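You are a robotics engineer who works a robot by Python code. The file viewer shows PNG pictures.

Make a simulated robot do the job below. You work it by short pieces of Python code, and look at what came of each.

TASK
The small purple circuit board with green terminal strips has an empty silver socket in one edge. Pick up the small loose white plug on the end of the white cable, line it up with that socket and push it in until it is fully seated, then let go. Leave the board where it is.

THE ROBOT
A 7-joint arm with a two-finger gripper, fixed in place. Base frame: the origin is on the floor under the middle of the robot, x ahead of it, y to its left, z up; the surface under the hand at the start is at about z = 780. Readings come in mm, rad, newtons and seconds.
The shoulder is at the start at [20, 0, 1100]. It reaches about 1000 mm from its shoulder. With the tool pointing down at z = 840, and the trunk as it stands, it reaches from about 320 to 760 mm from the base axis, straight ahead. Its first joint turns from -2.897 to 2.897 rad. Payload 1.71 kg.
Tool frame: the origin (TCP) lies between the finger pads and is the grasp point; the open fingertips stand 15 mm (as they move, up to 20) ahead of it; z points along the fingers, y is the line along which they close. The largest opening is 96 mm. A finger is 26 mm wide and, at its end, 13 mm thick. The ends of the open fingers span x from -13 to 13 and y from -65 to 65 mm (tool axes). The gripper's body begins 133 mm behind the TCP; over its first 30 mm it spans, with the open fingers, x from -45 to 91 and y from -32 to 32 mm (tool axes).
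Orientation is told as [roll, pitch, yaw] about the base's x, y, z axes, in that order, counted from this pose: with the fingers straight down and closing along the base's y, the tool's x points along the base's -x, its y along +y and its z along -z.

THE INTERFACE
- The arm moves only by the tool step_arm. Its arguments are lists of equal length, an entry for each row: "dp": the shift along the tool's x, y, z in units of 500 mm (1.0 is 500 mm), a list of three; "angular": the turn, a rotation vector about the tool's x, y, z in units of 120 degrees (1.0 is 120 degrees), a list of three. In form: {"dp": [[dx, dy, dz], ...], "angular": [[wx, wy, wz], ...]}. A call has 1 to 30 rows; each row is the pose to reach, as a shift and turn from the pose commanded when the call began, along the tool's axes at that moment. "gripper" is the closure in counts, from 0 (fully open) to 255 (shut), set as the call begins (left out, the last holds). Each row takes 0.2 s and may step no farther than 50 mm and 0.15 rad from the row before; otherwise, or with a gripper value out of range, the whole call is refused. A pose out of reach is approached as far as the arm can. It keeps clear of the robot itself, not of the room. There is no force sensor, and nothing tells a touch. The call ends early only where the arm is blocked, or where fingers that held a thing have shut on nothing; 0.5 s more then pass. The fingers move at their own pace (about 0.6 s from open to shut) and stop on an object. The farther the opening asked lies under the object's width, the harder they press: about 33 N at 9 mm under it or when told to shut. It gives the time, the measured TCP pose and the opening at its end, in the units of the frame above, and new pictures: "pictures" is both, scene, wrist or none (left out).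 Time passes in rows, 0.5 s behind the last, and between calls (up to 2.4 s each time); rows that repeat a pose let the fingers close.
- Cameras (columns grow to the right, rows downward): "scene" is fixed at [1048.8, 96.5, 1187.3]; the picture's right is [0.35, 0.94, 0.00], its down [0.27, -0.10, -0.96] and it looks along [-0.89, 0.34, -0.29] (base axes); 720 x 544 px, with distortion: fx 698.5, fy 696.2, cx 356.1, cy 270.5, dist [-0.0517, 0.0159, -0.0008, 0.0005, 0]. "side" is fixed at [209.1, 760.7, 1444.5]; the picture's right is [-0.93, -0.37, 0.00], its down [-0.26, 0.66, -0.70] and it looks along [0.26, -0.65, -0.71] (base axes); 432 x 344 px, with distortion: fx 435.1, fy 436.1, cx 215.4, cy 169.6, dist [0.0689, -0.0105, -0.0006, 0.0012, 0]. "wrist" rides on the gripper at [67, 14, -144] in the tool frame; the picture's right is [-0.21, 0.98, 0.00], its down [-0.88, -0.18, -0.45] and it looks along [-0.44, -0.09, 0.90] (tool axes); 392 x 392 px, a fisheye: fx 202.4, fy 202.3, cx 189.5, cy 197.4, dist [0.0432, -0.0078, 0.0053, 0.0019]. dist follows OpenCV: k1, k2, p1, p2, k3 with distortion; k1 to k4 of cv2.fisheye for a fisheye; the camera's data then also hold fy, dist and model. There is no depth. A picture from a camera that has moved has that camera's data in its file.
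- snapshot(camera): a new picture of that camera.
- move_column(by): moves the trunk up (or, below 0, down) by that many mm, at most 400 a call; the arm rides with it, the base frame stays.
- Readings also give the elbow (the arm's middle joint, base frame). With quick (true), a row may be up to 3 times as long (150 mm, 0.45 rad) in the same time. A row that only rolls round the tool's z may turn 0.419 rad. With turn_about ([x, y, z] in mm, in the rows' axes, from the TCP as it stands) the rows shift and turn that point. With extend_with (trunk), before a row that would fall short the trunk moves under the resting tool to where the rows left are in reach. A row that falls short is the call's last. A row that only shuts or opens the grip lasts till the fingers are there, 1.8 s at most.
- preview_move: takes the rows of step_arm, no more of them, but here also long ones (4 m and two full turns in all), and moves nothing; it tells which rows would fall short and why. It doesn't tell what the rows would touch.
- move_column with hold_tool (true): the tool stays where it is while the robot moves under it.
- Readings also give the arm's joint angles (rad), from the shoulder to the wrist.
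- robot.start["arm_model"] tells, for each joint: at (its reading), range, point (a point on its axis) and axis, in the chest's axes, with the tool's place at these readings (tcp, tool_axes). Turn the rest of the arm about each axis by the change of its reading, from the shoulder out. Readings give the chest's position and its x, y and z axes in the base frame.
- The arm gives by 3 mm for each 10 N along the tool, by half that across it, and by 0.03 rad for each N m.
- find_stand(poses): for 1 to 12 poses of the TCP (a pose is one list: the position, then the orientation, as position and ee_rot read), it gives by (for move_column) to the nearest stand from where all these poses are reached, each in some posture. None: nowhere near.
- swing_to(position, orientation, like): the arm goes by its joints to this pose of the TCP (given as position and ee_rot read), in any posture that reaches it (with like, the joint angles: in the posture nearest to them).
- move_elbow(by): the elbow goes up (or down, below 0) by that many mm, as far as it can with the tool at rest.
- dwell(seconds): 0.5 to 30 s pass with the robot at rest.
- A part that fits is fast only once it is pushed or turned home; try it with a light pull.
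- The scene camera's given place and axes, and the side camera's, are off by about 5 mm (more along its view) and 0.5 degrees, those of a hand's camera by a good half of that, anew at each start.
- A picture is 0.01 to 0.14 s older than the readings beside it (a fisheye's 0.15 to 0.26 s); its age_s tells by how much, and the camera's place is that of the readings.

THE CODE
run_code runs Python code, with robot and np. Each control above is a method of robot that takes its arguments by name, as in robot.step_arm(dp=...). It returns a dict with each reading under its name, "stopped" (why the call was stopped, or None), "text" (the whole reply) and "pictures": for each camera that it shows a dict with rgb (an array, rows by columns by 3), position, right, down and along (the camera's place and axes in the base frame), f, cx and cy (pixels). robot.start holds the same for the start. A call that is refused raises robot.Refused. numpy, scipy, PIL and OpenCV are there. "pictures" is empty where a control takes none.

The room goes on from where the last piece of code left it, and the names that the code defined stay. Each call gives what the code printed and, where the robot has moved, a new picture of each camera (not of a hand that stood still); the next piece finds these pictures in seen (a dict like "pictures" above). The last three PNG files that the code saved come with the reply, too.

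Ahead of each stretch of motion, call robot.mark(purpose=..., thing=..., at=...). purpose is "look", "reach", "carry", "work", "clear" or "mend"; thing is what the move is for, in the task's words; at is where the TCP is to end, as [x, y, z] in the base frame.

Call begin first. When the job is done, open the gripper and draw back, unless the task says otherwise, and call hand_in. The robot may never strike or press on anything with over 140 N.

Request:
begin()

```text
The code runs in /workdir/runs/start0.
time: 0.0
position: [489.0, 179.4, 1095.2]
ee_rot: [0.0, 0.0, 0.001]
finger_gap: 95.9
joint angles: [-0.253, 0.312, 0.161, 1.707, -0.063, 1.112, 0.433]
elbow: [175.2, 44.3, 1470.7]
trunk travel left (down, up): [-178.0, 207.0]
chest position: [18.6, -0.0, 1100.2]
chest axes: [[0.9999, 0.0005, -0.0166], [-0.0005, 1.0, 0.0], [0.0166, 0.0, 0.9999]]
at 0 s; pictures: scene, wrist, side
```

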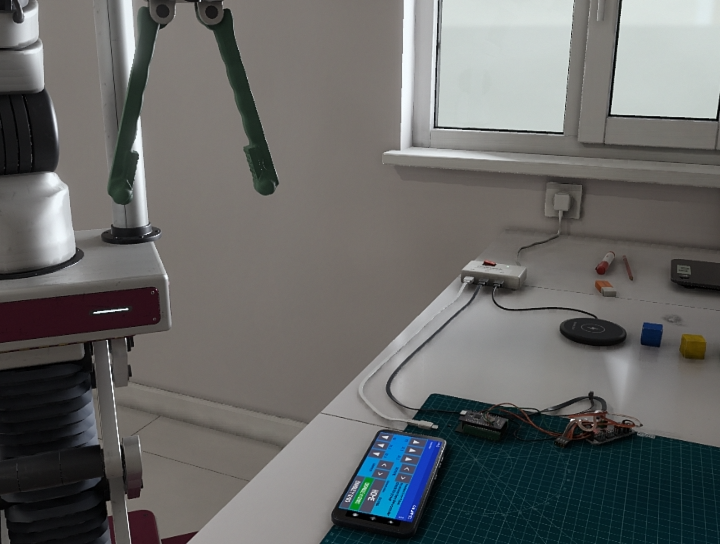

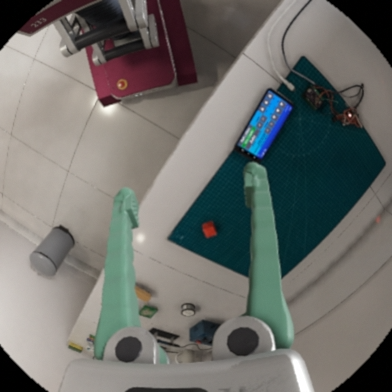

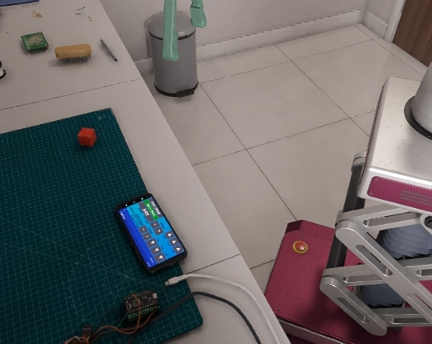

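```python
import cv2
from PIL import Image
print(robot.start.keys())
P=robot.start['pictures']
for k,v in P.items():
    print(k,{a:(b if a!='rgb' else b.shape) for a,b in v.items()})
def crop(pic,x0,y0,x1,y1,s,name,gain=1.0):
    im=pic['rgb'] if isinstance(pic,dict) else pic
    c=im[y0:y1,x0:x1]
    c=cv2.resize(c,None,fx=s,fy=s,interpolation=cv2.INTER_CUBIC)
    c=(255*(c/255.)**(1/gain)).clip(0,255).astype(np.uint8)
    Image.fromarray(c).save(name)
crop(P['scene'],390,370,660,470,5,'a.png',1.6)
crop(P['side'],80,250,240,344,7,'b.png',1.5)
crop(P['wrist'],260,40,380,150,8,'c.png',1.5)
print(robot.start['arm_model'])
```

```text
dict_keys(['stopped', 'text', 'time', 'position', 'ee_rot', 'finger_gap', 'joint angles', 'elbow', 'trunk travel left (down, up)', 'chest position', 'chest axes', 'pictures', 'arm_model'])
scene {'position': array([1048.8,   96.5, 1187.3]), 'right': array([0.354 , 0.9352, 0.    ]), 'down': array([ 0.2733, -0.1034, -0.9564]), 'along': array([-0.8944,  0.3385, -0.2922]), 'f': 698.5, 'cx': 356.1, 'cy': 270.5, 'fy': 696.2, 'dist': array([-0.0517,  0.0159, -0.0008,  0.0005,  0.    ]), 'model': 'radial', 'age_s': 0.063, 'rgb': (544, 720, 3)}
wrist {'position': array([ 421.1,  191.8, 1239. ]), 'right': array([ 0.2052,  0.9787, -0.0012]), 'down': array([ 0.8776, -0.1835,  0.443 ]), 'along': array([ 0.4333, -0.0919, -0.8965]), 'f': 202.4, 'cx': 189.5, 'cy': 197.4, 'fy': 202.3, 'dist': array([ 0.0432, -0.0078,  0.0053,  0.0019]), 'model': 'fisheye', 'age_s': 0.172, 'rgb': (392, 392, 3)}
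side {'position': array([ 209.1,  760.7, 1444.5]), 'right': array([-0.931 , -0.3651,  0.    ]), 'down': array([-0.2606,  0.6644, -0.7005]), 'along': array([ 0.2558, -0.6521, -0.7137]), 'f': 435.1, 'cx': 215.4, 'cy': 169.6, 'fy': 436.1, 'dist': array([ 0.0689, -0.0105, -0.0006,  0.0012,  0.    ]), 'model': 'radial', 'age_s': 0.109, 'rgb': (344, 432, 3)}
{'at': [-0.25325, 0.31311, 0.16057, 1.70658, -0.06196, 1.1123, 0.43267], 'range': [[-2.86234, 2.86234], [-1.46608, 2.05949], [-2.56563, 2.56563], [0.03491, 2.56563], [-2.86234, 2.86234], [-2.00713, 2.00713], [-3.00197, 3.00197]], 'point': [[4.5, 0.0, -168.9], [1.7, 0.0, 0.5], [35.8, 9.3, 115.9], [149.1, 46.1, 374.2], [253.8, 91.7, 364.3], [443.7, 178.0, 268.8], [446.0, 177.9, 198.8]], 'axis': [[0.0166, 0.0, -0.9999], [-0.2506, 0.9681, -0.0041], [0.2824, 0.0772, 0.9562], [-0.3954, 0.9175, 0.0427], [0.8278, 0.3761, -0.4163], [-0.4193, 0.9077, -0.0137], [0.0321, -0.0002, -0.9995]], 'slides': [False, False, False, False, False, False, False], 'tcp': [452.0, 177.9, 11.9], 'tool_axes': [[-0.9995, -0.0002, -0.0321], [-0.0002, 1.0, -0.0002], [0.0321, -0.0002, -0.9995]]}
at 0 s; pictures: a.png, b.png, c.png
```

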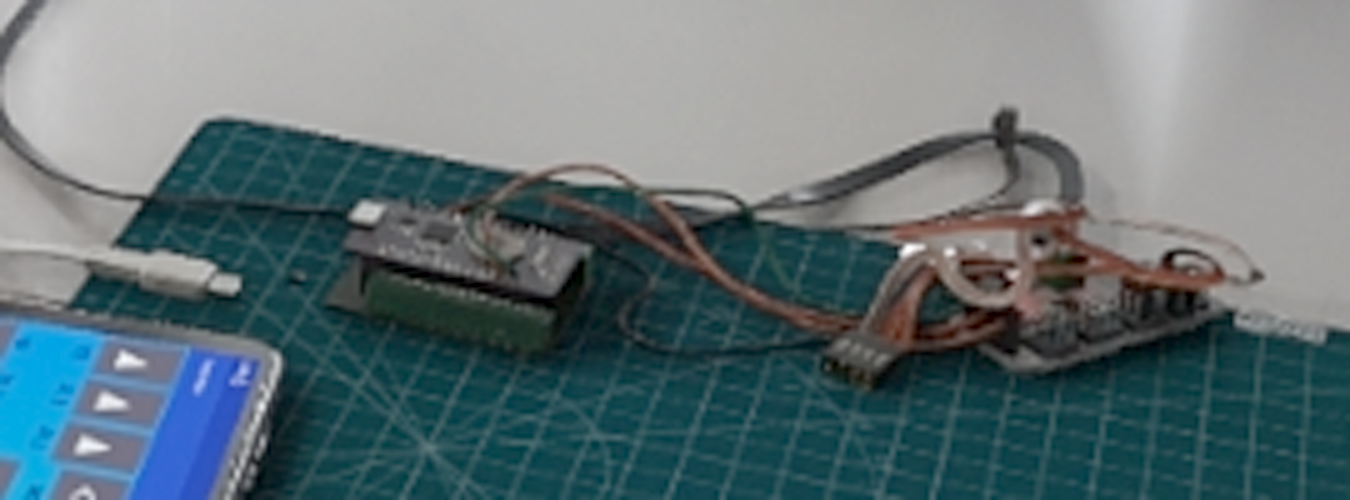

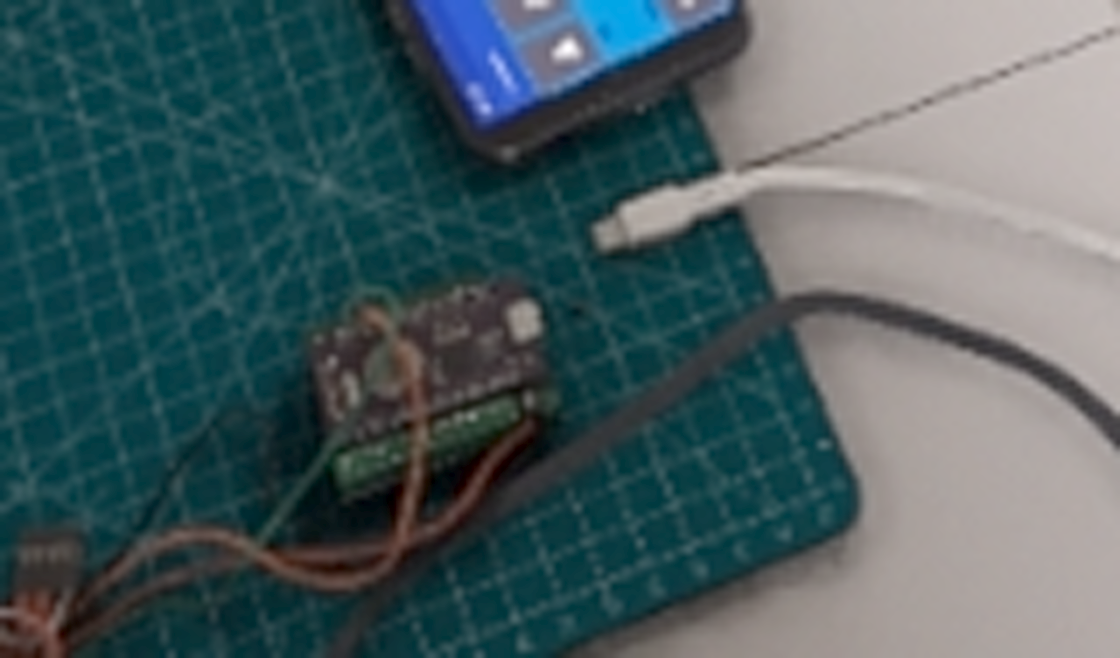

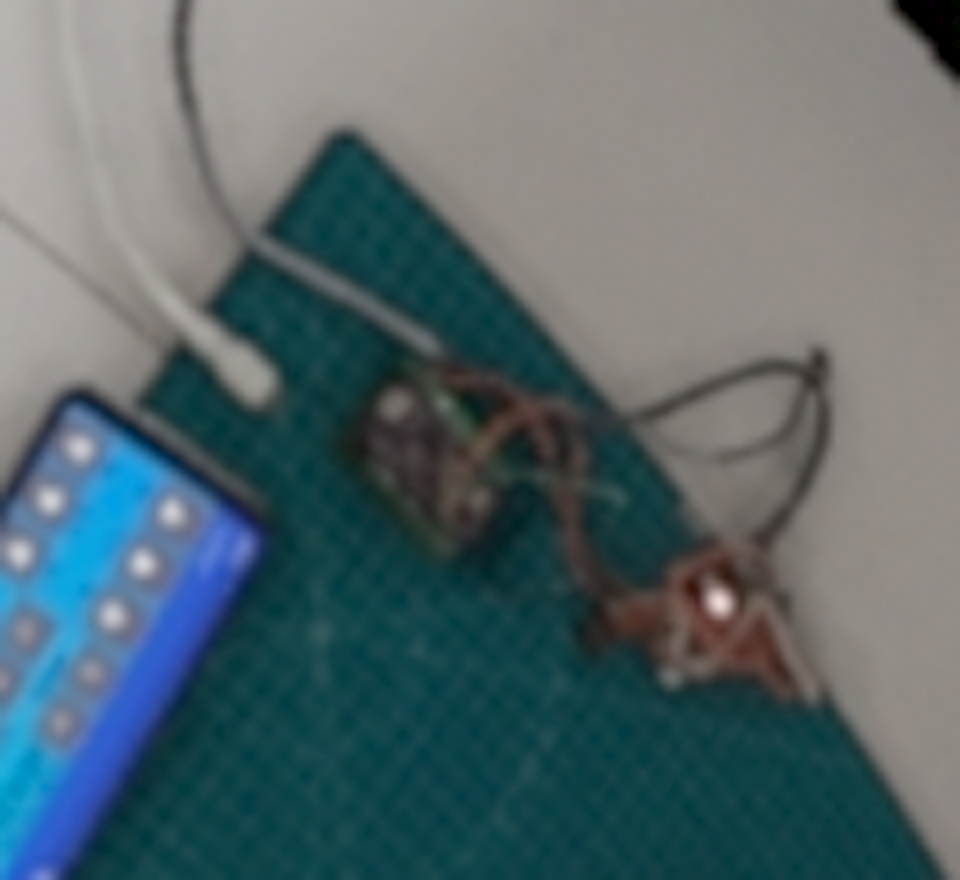

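```python
from scipy.spatial.transform import Rotation as Rot
from scipy.optimize import least_squares
np.set_printoptions(precision=3,suppress=True,linewidth=160)
def Kof(c): return np.array([[c['f'],0,c['cx']],[0,c['fy'],c['cy']],[0,0,1.]])
def Rof(c): return np.array([c['right'],c['down'],c['along']])
def proj(c,X):
    X=np.atleast_2d(np.array(X,float)); Y=(X-c['position'])@Rof(c).T
    if c['model']=='fisheye':
        r=np.hypot(Y[:,0],Y[:,1]); th=np.arctan2(r,Y[:,2]); k=c['dist']
        td=th*(1+k[0]*th**2+k[1]*th**4+k[2]*th**6+k[3]*th**8)
        s=td/np.maximum(r,1e-9)
        return np.c_[c['f']*Y[:,0]*s+c['cx'],c['fy']*Y[:,1]*s+c['cy']]
    return cv2.projectPoints(Y.reshape(-1,1,3),np.zeros(3),np.zeros(3),Kof(c),np.array(c['dist'],float))[0].reshape(-1,2)
def ray(c,uv):
    uv=np.array(uv,float).reshape(-1,1,2)
    if c['model']=='fisheye': n=cv2.fisheye.undistortPoints(uv,Kof(c),np.array(c['dist'],float))
    else: n=cv2.undistortPoints(uv,Kof(c),np.array(c['dist'],float))
    n=n.reshape(-1,2); d=np.c_[n,np.ones(len(n))]@Rof(c)
    return d/np.linalg.norm(d,axis=1,keepdims=True)
def onz(c,uv,z):
    d=ray(c,uv); return c['position']+d*((z-c['position'][2])/d[:,2])[:,None]
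def tri(obs):
    A=np.zeros((3,3));b=np.zeros(3)
    for c,uv in obs:
        d=ray(c,uv)[0];M=np.eye(3)-np.outer(d,d);A+=M;b+=M@c['position']
    X=np.linalg.solve(A,b)
    return X,[proj(c,X)[0]-uv for c,uv in obs]
def avg(cam,n=8):
    L=[robot.snapshot(camera=cam)['pictures'][cam] for i in range(n)]
    c=dict(L[-1]); c['rgb']=np.mean([l['rgb'].astype(np.float32) for l in L],0); return c
def crop(pic,x0,y0,x1,y1,s,name,gain=1.0,pts=None,grid=10,lines=None):
    im=pic['rgb'] if isinstance(pic,dict) else pic
    c=im[y0:y1,x0:x1].astype(np.float32)
    c=cv2.resize(c,None,fx=s,fy=s,interpolation=cv2.INTER_CUBIC).clip(0,255)
    c=np.ascontiguousarray((255*(c/255.)**(1/gain)).clip(0,255).astype(np.uint8))
    f=lambda p:(int(round((p[0]-x0+.5)*s-.5)),int(round((p[1]-y0+.5)*s-.5)))
    if grid:
        for x in range(-(-x0//grid)*grid,x1,grid):
            X=f((x,0))[0]; cv2.line(c,(X,0),(X,8),(255,255,0),1); cv2.putText(c,str(x),(X-12,20),0,.4,(255,255,0),1)
        for y in range(-(-y0//grid)*grid,y1,grid):
            Y=f((0,y))[1]; cv2.line(c,(0,Y),(8,Y),(255,255,0),1); cv2.putText(c,str(y),(10,Y+4),0,.4,(255,255,0),1)
    if pts is not None:
        for p in pts: cv2.circle(c,f(p),2,(255,0,0),-1)
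    if lines is not None:
        for p,q in lines: cv2.line(c,f(p),f(q),(255,0,0),1,cv2.LINE_AA)
    Image.fromarray(c).save(name)
S0=avg('scene');D0=avg('side');W0=avg('wrist')
crop(S0,400,400,520,450,12,'a.png',1.6)
crop(D0,115,265,200,325,14,'b.png',1.5)
crop(W0,270,60,340,120,14,'c.png',1.5)
```

```text
at 0 s; pictures: a.png, b.png, c.png
```

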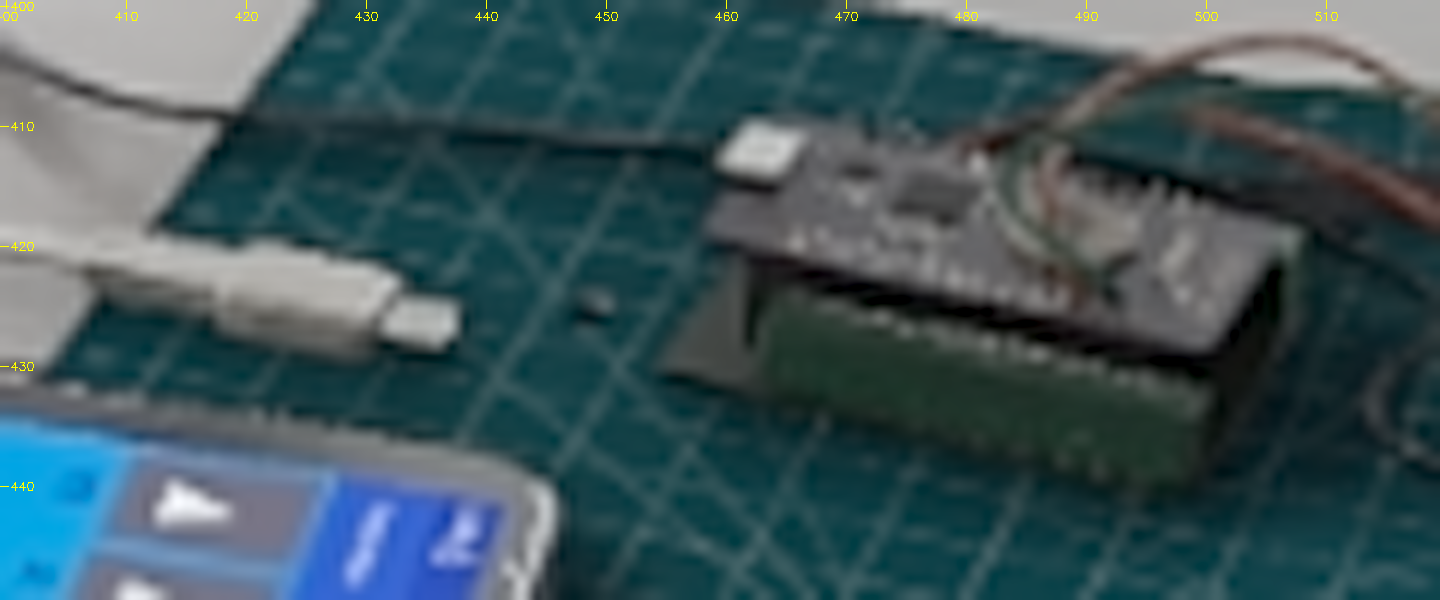

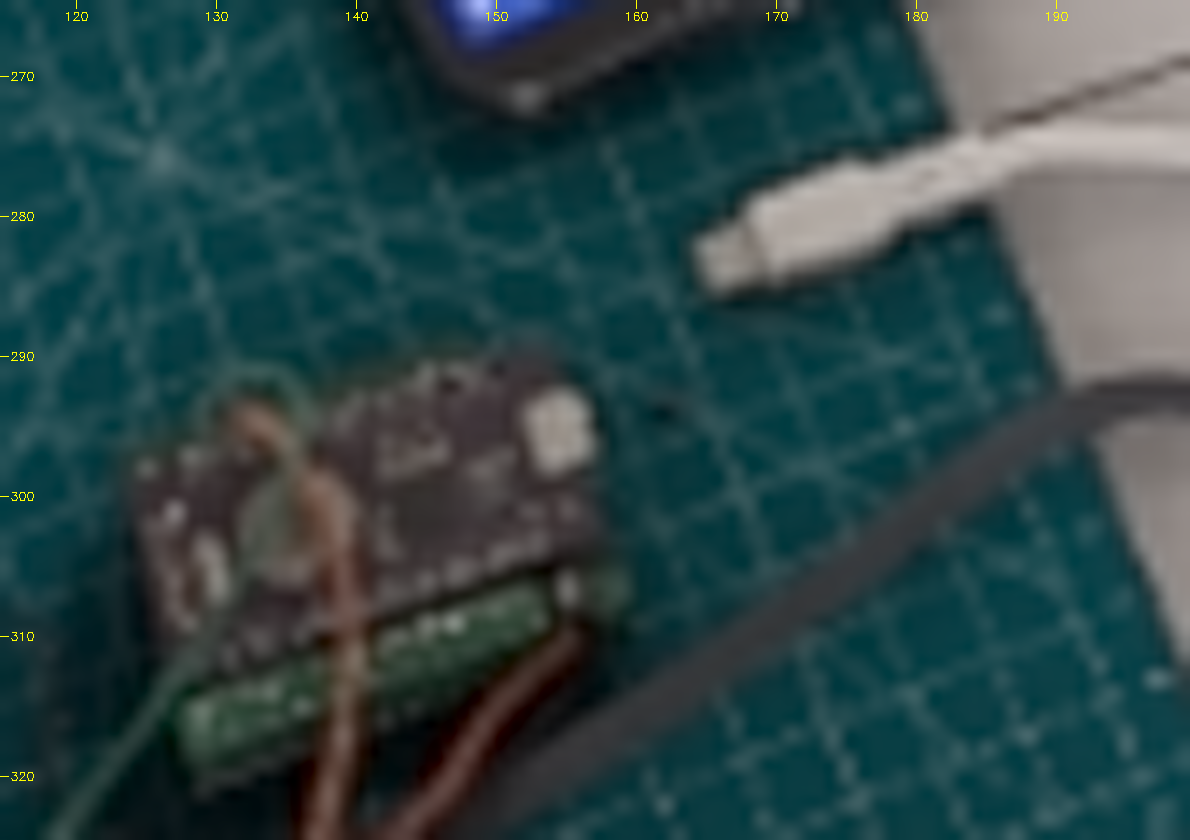

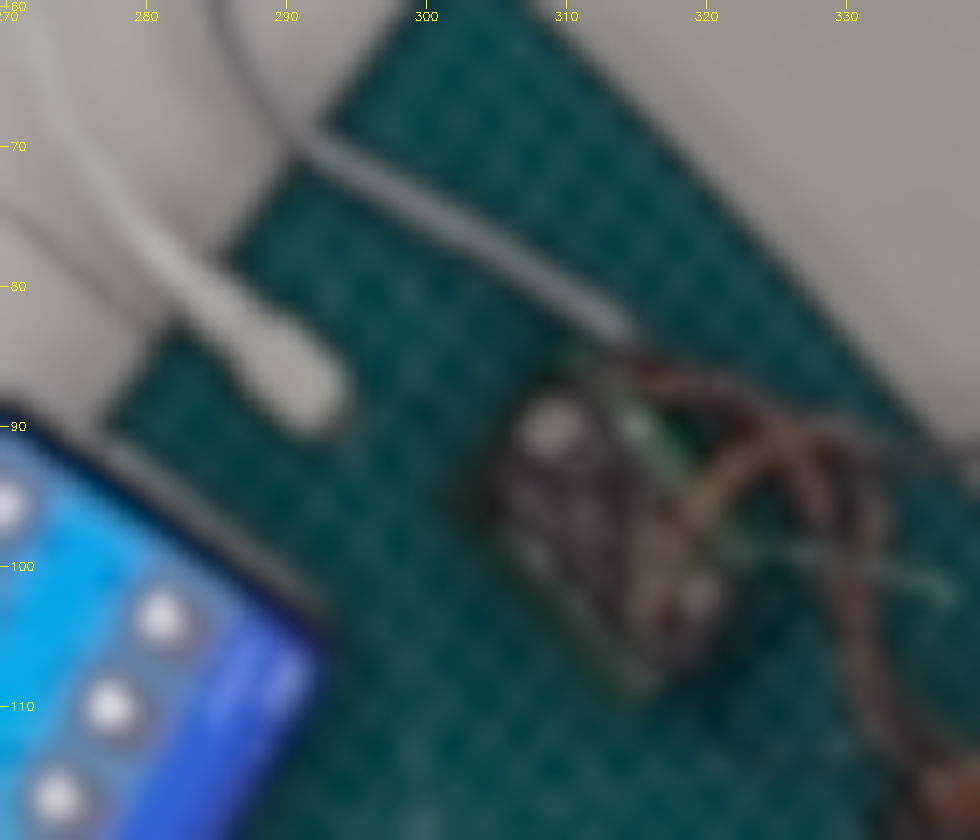

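```python
pts={'sock':[(S0,(463,412)),(D0,(154.5,295.3)),(W0,(309,90))],
'tip':[(S0,(434.5,426.3)),(D0,(166.3,283.3))],
'body':[(S0,(425.5,422.8)),(D0,(173,280.3)),(W0,(290,86.5))],
'star':[(S0,(476,460)),(D0,(126,276))],
'b_near_l':[(S0,(458,419)),(D0,(153.5,289))],
'b_far_l':[(S0,(500.3,428.8)),(D0,(123.8,297.5))],
'b_far_r':[(S0,(507,418.5)),(D0,(127.5,313.5))],
'speck':[(S0,(449,425)),(D0,(162,293.7))],
}
for k,o in pts.items():
    X,e=tri(o);print(k,X,np.array(e).ravel())
    if len(o)==3: print('   ',tri(o[:2])[0],tri(o[1:])[0],tri(o[::2])[0])
print(onz(D0,[(164.5,283.8),(173,280.3),(186,275.8)],785))
print(onz(S0,[(437.5,426.5),(425.5,422.8),(408,420.3)],785))
crop(S0,300,220,720,544,3,'a.png',1.4,grid=50)
crop(D0,0,90,300,344,4,'b.png',1.4,grid=50)
crop(W0,0,0,392,392,3,'c.png',1.2,grid=50)
```

```text
sock [425.437 467.053 798.335] [ 3.097  0.691  2.712 -1.071  0.158  0.56 ]
    [426.526 466.88  798.542] [426.61  468.988 796.569] [423.891 464.826 799.471]
tip [422.71  433.389 784.545] [ 3.756  1.233  2.197 -1.58 ]
body [413.971 425.162 785.9  ] [ 2.866  1.393  2.215 -1.392  0.358  0.196]
    [414.324 425.52  786.337] [415.333 426.796 782.638] [413.352 422.372 788.247]
star [494.827 444.97  780.725] [ 3.246  0.87   1.806 -1.094]
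b_near_l [434.239 456.249 795.636] [ 3.397  1.     2.059 -1.395]
b_far_l [471.537 487.91  796.839] [ 3.134  0.721  1.947 -1.152]
b_far_r [452.742 508.769 795.677] [ 3.275  0.711  2.151 -1.288]
speck [421.812 452.267 782.087] [ 3.517  1.08   2.126 -1.485]
[[427.161 439.58  785.   ]
 [416.655 428.48  785.   ]
 [399.645 412.685 785.   ]]
[[421.095 433.198 785.   ]
 [408.554 424.174 785.   ]
 [396.058 407.807 785.   ]]
at 0 s; pictures: a.png, b.png, c.png
```

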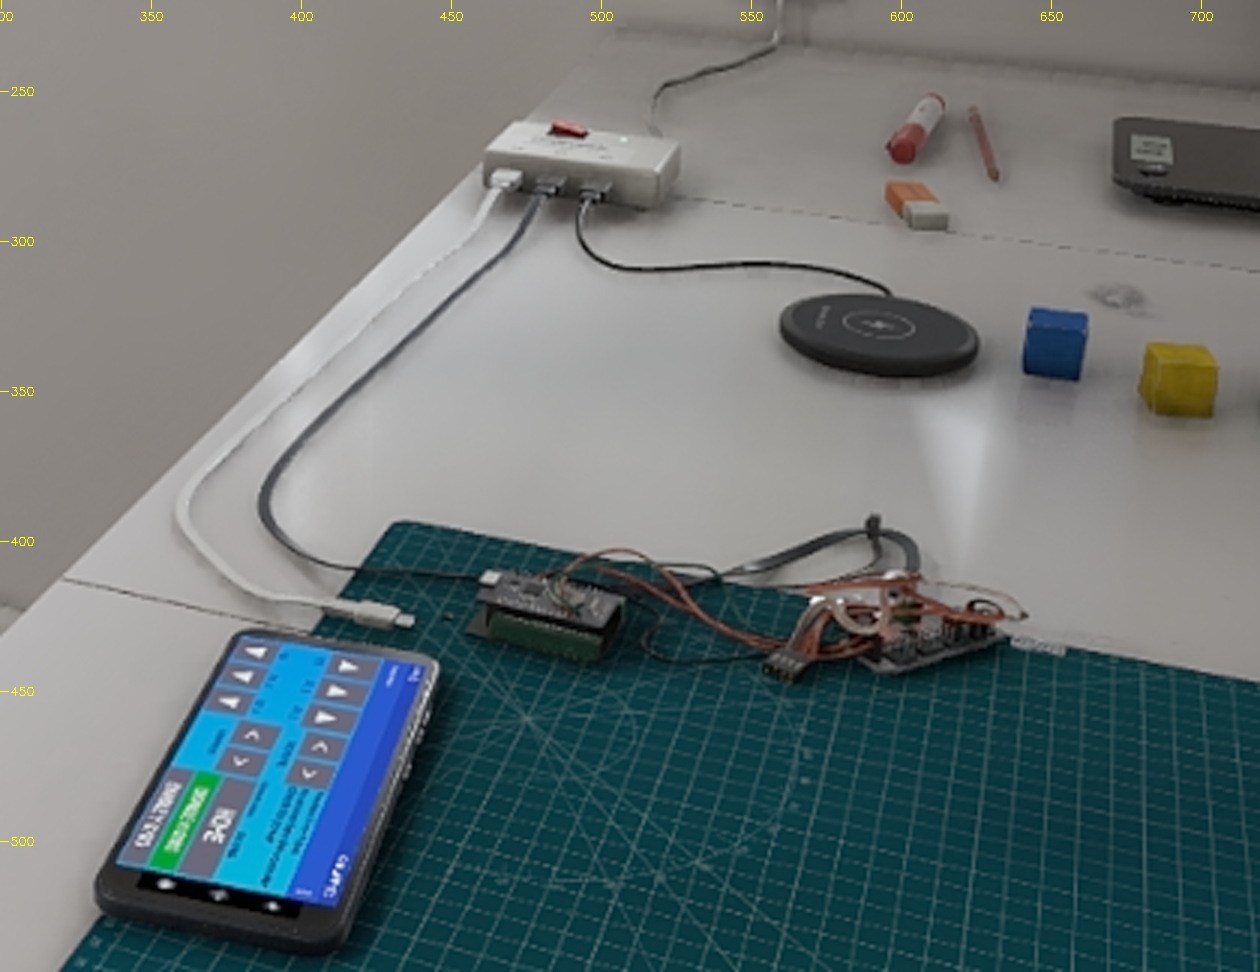

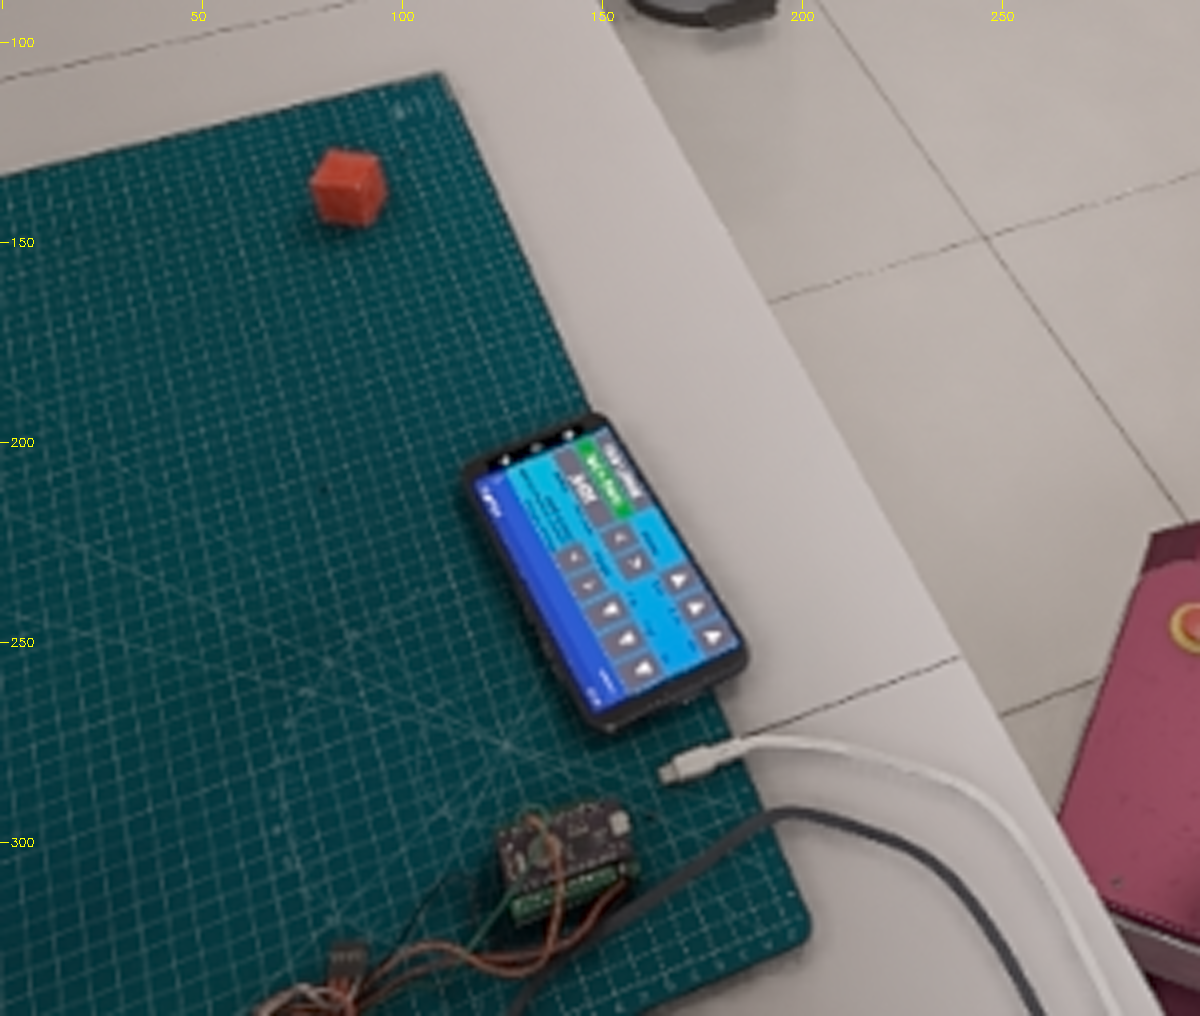

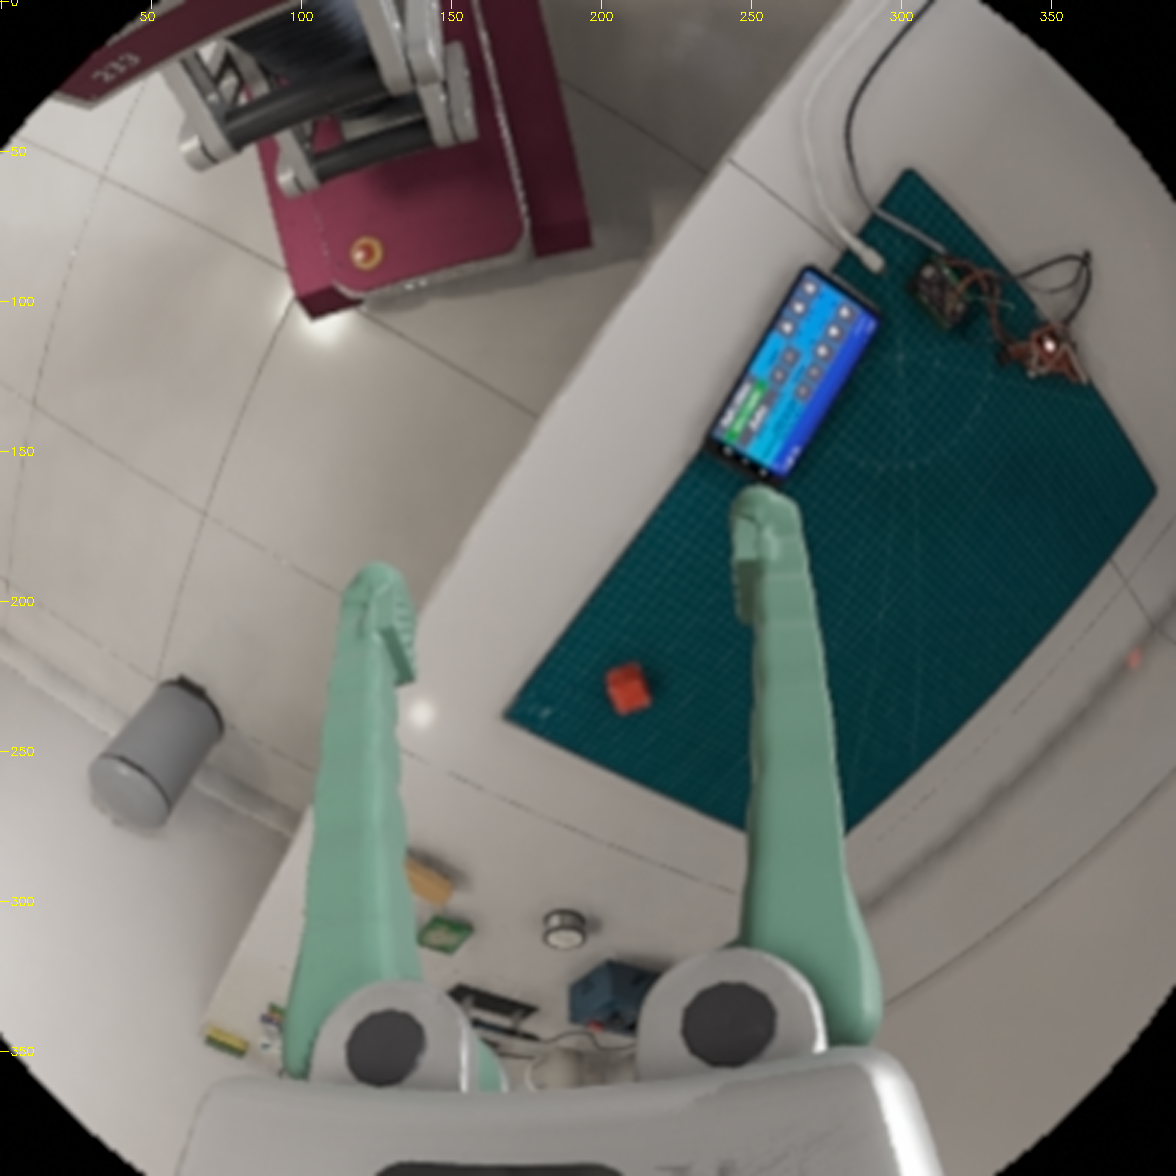

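```python
crop(S0,90,0,300,220,5,'a.png',1.6,grid=20)
crop(D0,150,0,220,70,14,'b.png',1.0)
crop(W0,100,150,280,240,8,'c.png',1.0)
```

```text
at 0 s; pictures: a.png, b.png, c.png
```

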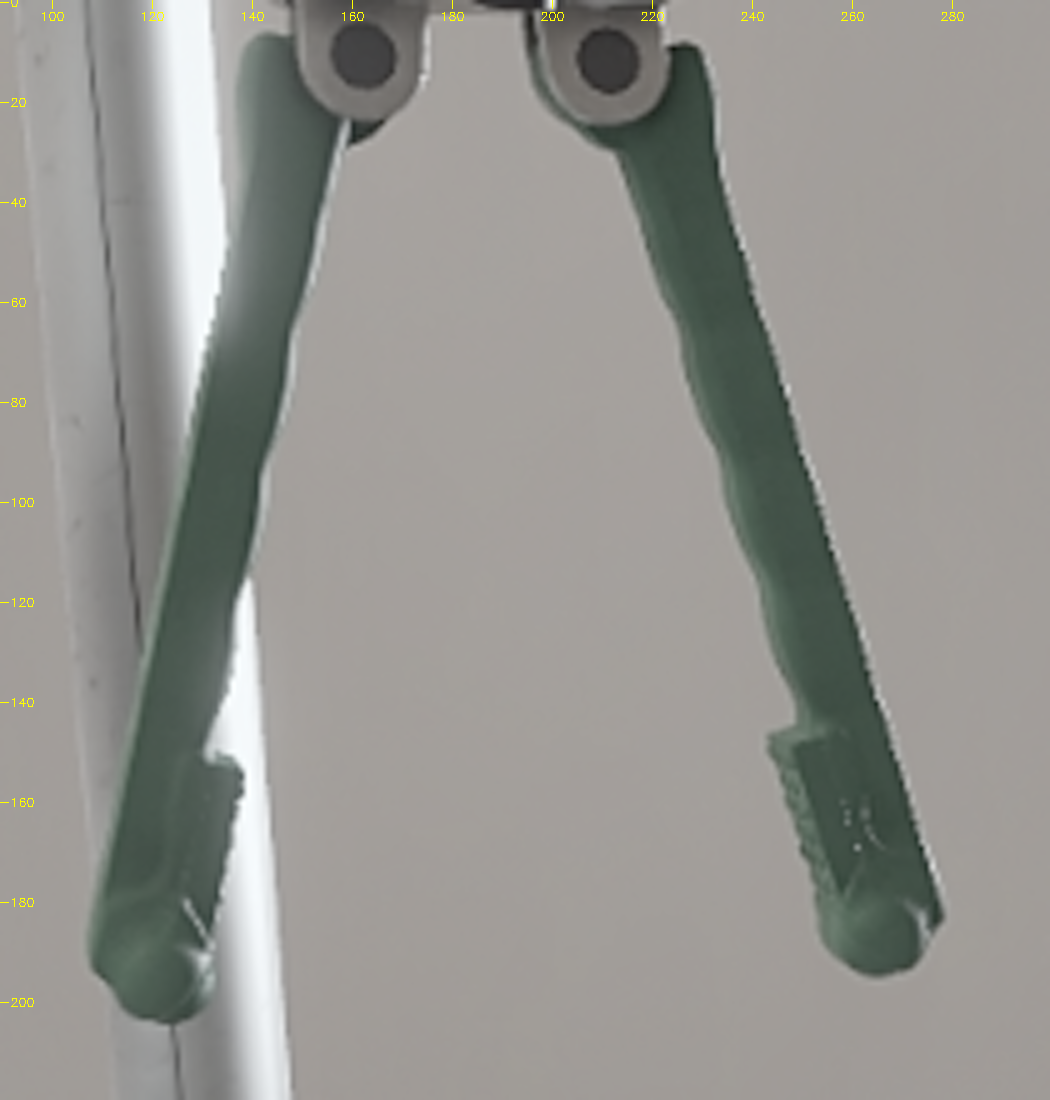

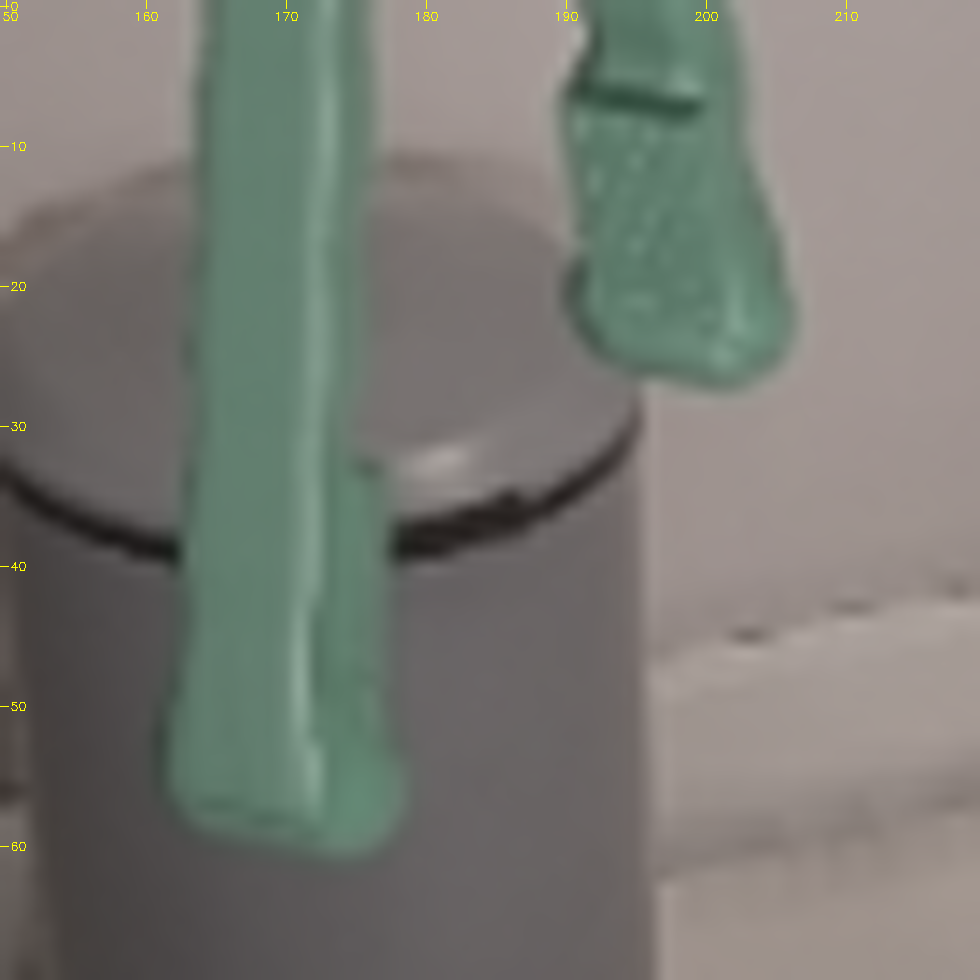

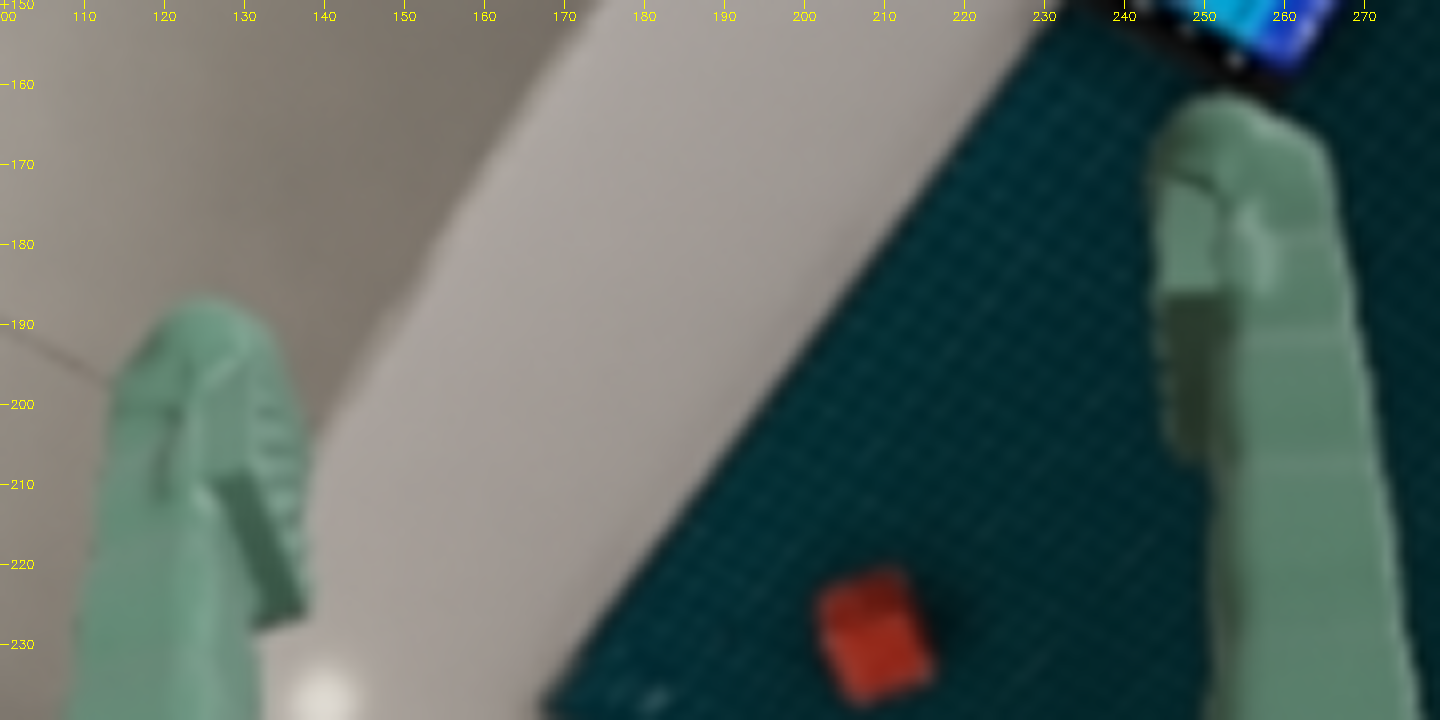

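```python
R0=np.diag([-1.,1,-1])
def Rtool(rpy): return Rot.from_euler('xyz',rpy).as_matrix()@R0
cmd={'p':np.array(robot.start['position'],float),'R':Rtool(robot.start['ee_rot'])}
def rows(poses):
    dp=[(cmd['R'].T@(np.array(p)-cmd['p'])/500).tolist() for p,R in poses]
    an=[(Rot.from_matrix(cmd['R'].T@R).as_rotvec()/np.radians(120)).tolist() for p,R in poses]
    return dp,an
print(robot.start['position'],robot.start['ee_rot'])
for yaw in (45,-135):
    ps=[(cmd['p']+(np.array([410,421,880])-cmd['p'])*t,Rtool([0,0,np.radians(yaw)*t])) for t in np.linspace(.1,1,10)]+[([410,421,802],Rtool([0,0,np.radians(yaw)])),([414,457,816],Rtool([0,0,np.radians(yaw-5)]))]
    dp,an=rows(ps)
    r=robot.preview_move(dp=dp,angular=an);print(yaw,r)
a=np.array([np.cos(np.radians(45)),np.sin(np.radians(45)),0]);l=np.array([-a[1],a[0],0])
b=onz(D0,[(173,280.3)],787)[0]
for uv,z in [((152,272),785),((170,265),785),((186,256),785),((180,299),784),((192,293),784)]:
    X=onz(D0,[uv],z)[0]-b;print(X@a,X@l)
print(proj(S0,cmd['p']),proj(D0,cmd['p']),proj(W0,cmd['p']))
```

```text
[489.0, 179.4, 1095.2] [0.0, 0.0, 0.001]
45 {'stopped': None, 'text': 'every row is in reach', 'every row is in reach': '', 'pictures': {}}
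-135 {'stopped': None, 'text': 'every row is in reach', 'every row is in reach': '', 'pictures': {}}
27.421882292582133 -30.706376523024677
-5.441414386492183 -31.276098324791707
-37.47719788071747 -37.172504663157376
0.5201579494491035 35.05252414307229
-21.38609802031261 33.01777097052174
[[204.966 178.7  ]] [[185.187  35.028]] [[192.    195.067]]
at 0 s; pictures: scene, wrist, side
```

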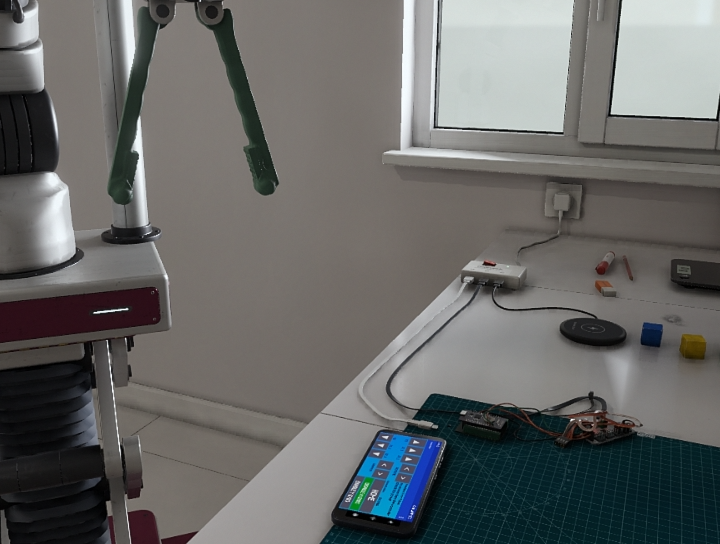

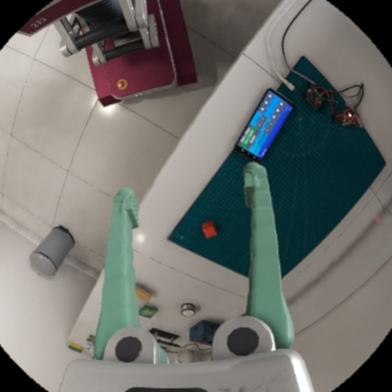

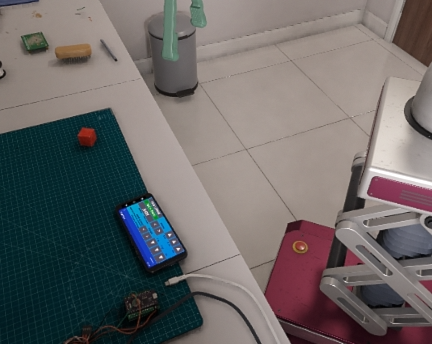

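```python
M=robot.start['arm_model']
def fk(q,cp=None,ca=None):
    cp=np.array(robot.start['chest position'] if cp is None else cp);ca=np.array(robot.start['chest axes'] if ca is None else ca).T
    R=np.eye(3);t=np.zeros(3);pts=[]
    for i in range(7):
        Ri=Rot.from_rotvec(np.array(M['axis'][i])*(q[i]-M['at'][i])).as_matrix();p=np.array(M['point'][i])
        pts.append(cp+ca@(R@p+t))
        t=R@(p-Ri@p)+t;R=R@Ri
    return cp+ca@(R@np.array(M['tcp'])+t),ca@R@np.array(M['tool_axes']).T,np.array(pts)
def ik(q,p,R):
    q=np.array(q,float)
    def e(q):
        a,b,_=fk(q);return np.r_[(a-p)/1000,Rot.from_matrix(b@R.T).as_rotvec()]
    for it in range(20):
        e0=e(q);J=np.array([(e(q+1e-5*np.eye(7)[i])-e0)/1e-5 for i in range(7)]).T
        q-=np.linalg.pinv(J)@e0
    return q
p0=np.array(robot.start['position'])
for yaw in (45,-135):
    q=robot.start['joint angles']
    ps=[(p0+(np.array([410,421,880])-p0)*t,Rtool([0,0,np.radians(yaw)*t])) for t in np.linspace(.1,1,10)]+[([410,421,802],Rtool([0,0,np.radians(yaw)])),([414,457,816],Rtool([0,0,np.radians(yaw-5)]))]
    for i,(p,R) in enumerate(ps):
        q=ik(q,np.array(p),R)
        if i>8: print(yaw,q,fk(q)[2][3])
```

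```text
45 [-0.624  0.815  0.307  1.591 -0.317  0.784  0.281] [ 271.679  195.462 1349.912]
45 [-0.651  0.948  0.264  1.59  -0.357  0.652  0.311] [ 291.366  219.49  1305.281]
45 [-0.703  0.974  0.256  1.463 -0.314  0.745  0.386] [ 283.814  236.454 1296.037]
-135 [-1.022  0.815 -0.305  1.591  0.315  0.784  2.94 ] [ 195.972  265.536 1349.964]
-135 [-0.995  0.948 -0.263  1.59   0.355  0.652  2.909] [ 218.4    287.036 1305.325]
-135 [-1.045  0.981 -0.305  1.463  0.373  0.756  3.038] [ 208.455  301.254 1293.959]
at 0 s; pictures: none, as the robot has not moved
```

```python
from scipy.spatial.transform import Slerp
LOG=[]
def run(poses,grip=None):
    dp,an=rows(poses);kw={} if grip is None else {'gripper':int(grip)}
    r=robot.step_arm(dp=dp,angular=an,**kw)
    cmd['p']=np.array(poses[-1][0],float);cmd['R']=poses[-1][1]
    print('cmd',cmd['p'],'|',r['stopped'],r['position'],r['ee_rot'],'gap',r['finger_gap'],'t',r['time'],r['joint angles'],r['chest position'])
    return r
def line(p,R=None,n=5,ease=True):
    R=cmd['R'] if R is None else R
    sl=Slerp([0,1],Rot.from_matrix([cmd['R'],R]));T=np.linspace(0,1,n+1)[1:]
    if ease: T=(T*T*(3-2*T)).clip(0,1)
    return [(cmd['p']+(np.array(p,float)-cmd['p'])*t,sl(t).as_matrix()) for t in T]
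def look(r,n=8):
    o={'r':r,'p':np.array(r['position'],float),'R':Rtool(r['ee_rot']),'cmd':dict(cmd),'S':avg('scene',n),'D':avg('side',n),'W':avg('wrist',n)}
    LOG.append(o);return o
LOG.append({'r':robot.start,'p':p0,'R':Rtool(robot.start['ee_rot']),'cmd':dict(cmd),'S':S0,'D':D0,'W':W0})
tgt=[412,410,872]
robot.mark(purpose='reach',thing='white plug',at=tgt)
r=run(line(tgt,Rtool([0,0,np.radians(45)]),13),grip=196)
o=look(r)
crop(o['W'],130,90,290,250,7,'a.png',1.4)
crop(o['S'],380,320,520,450,8,'b.png',1.5)
```

```text
cmd [412. 410. 872.] | None [411.9, 408.8, 871.5] [-0.001, -0.002, 0.784] gap 22.0 t 3.2 [-0.642, 0.775, 0.279, 1.677, -0.319, 0.723, 0.302] [18.5, -0.0, 1100.2]
at 3 s; pictures: scene, wrist, side, a.png, b.png
```

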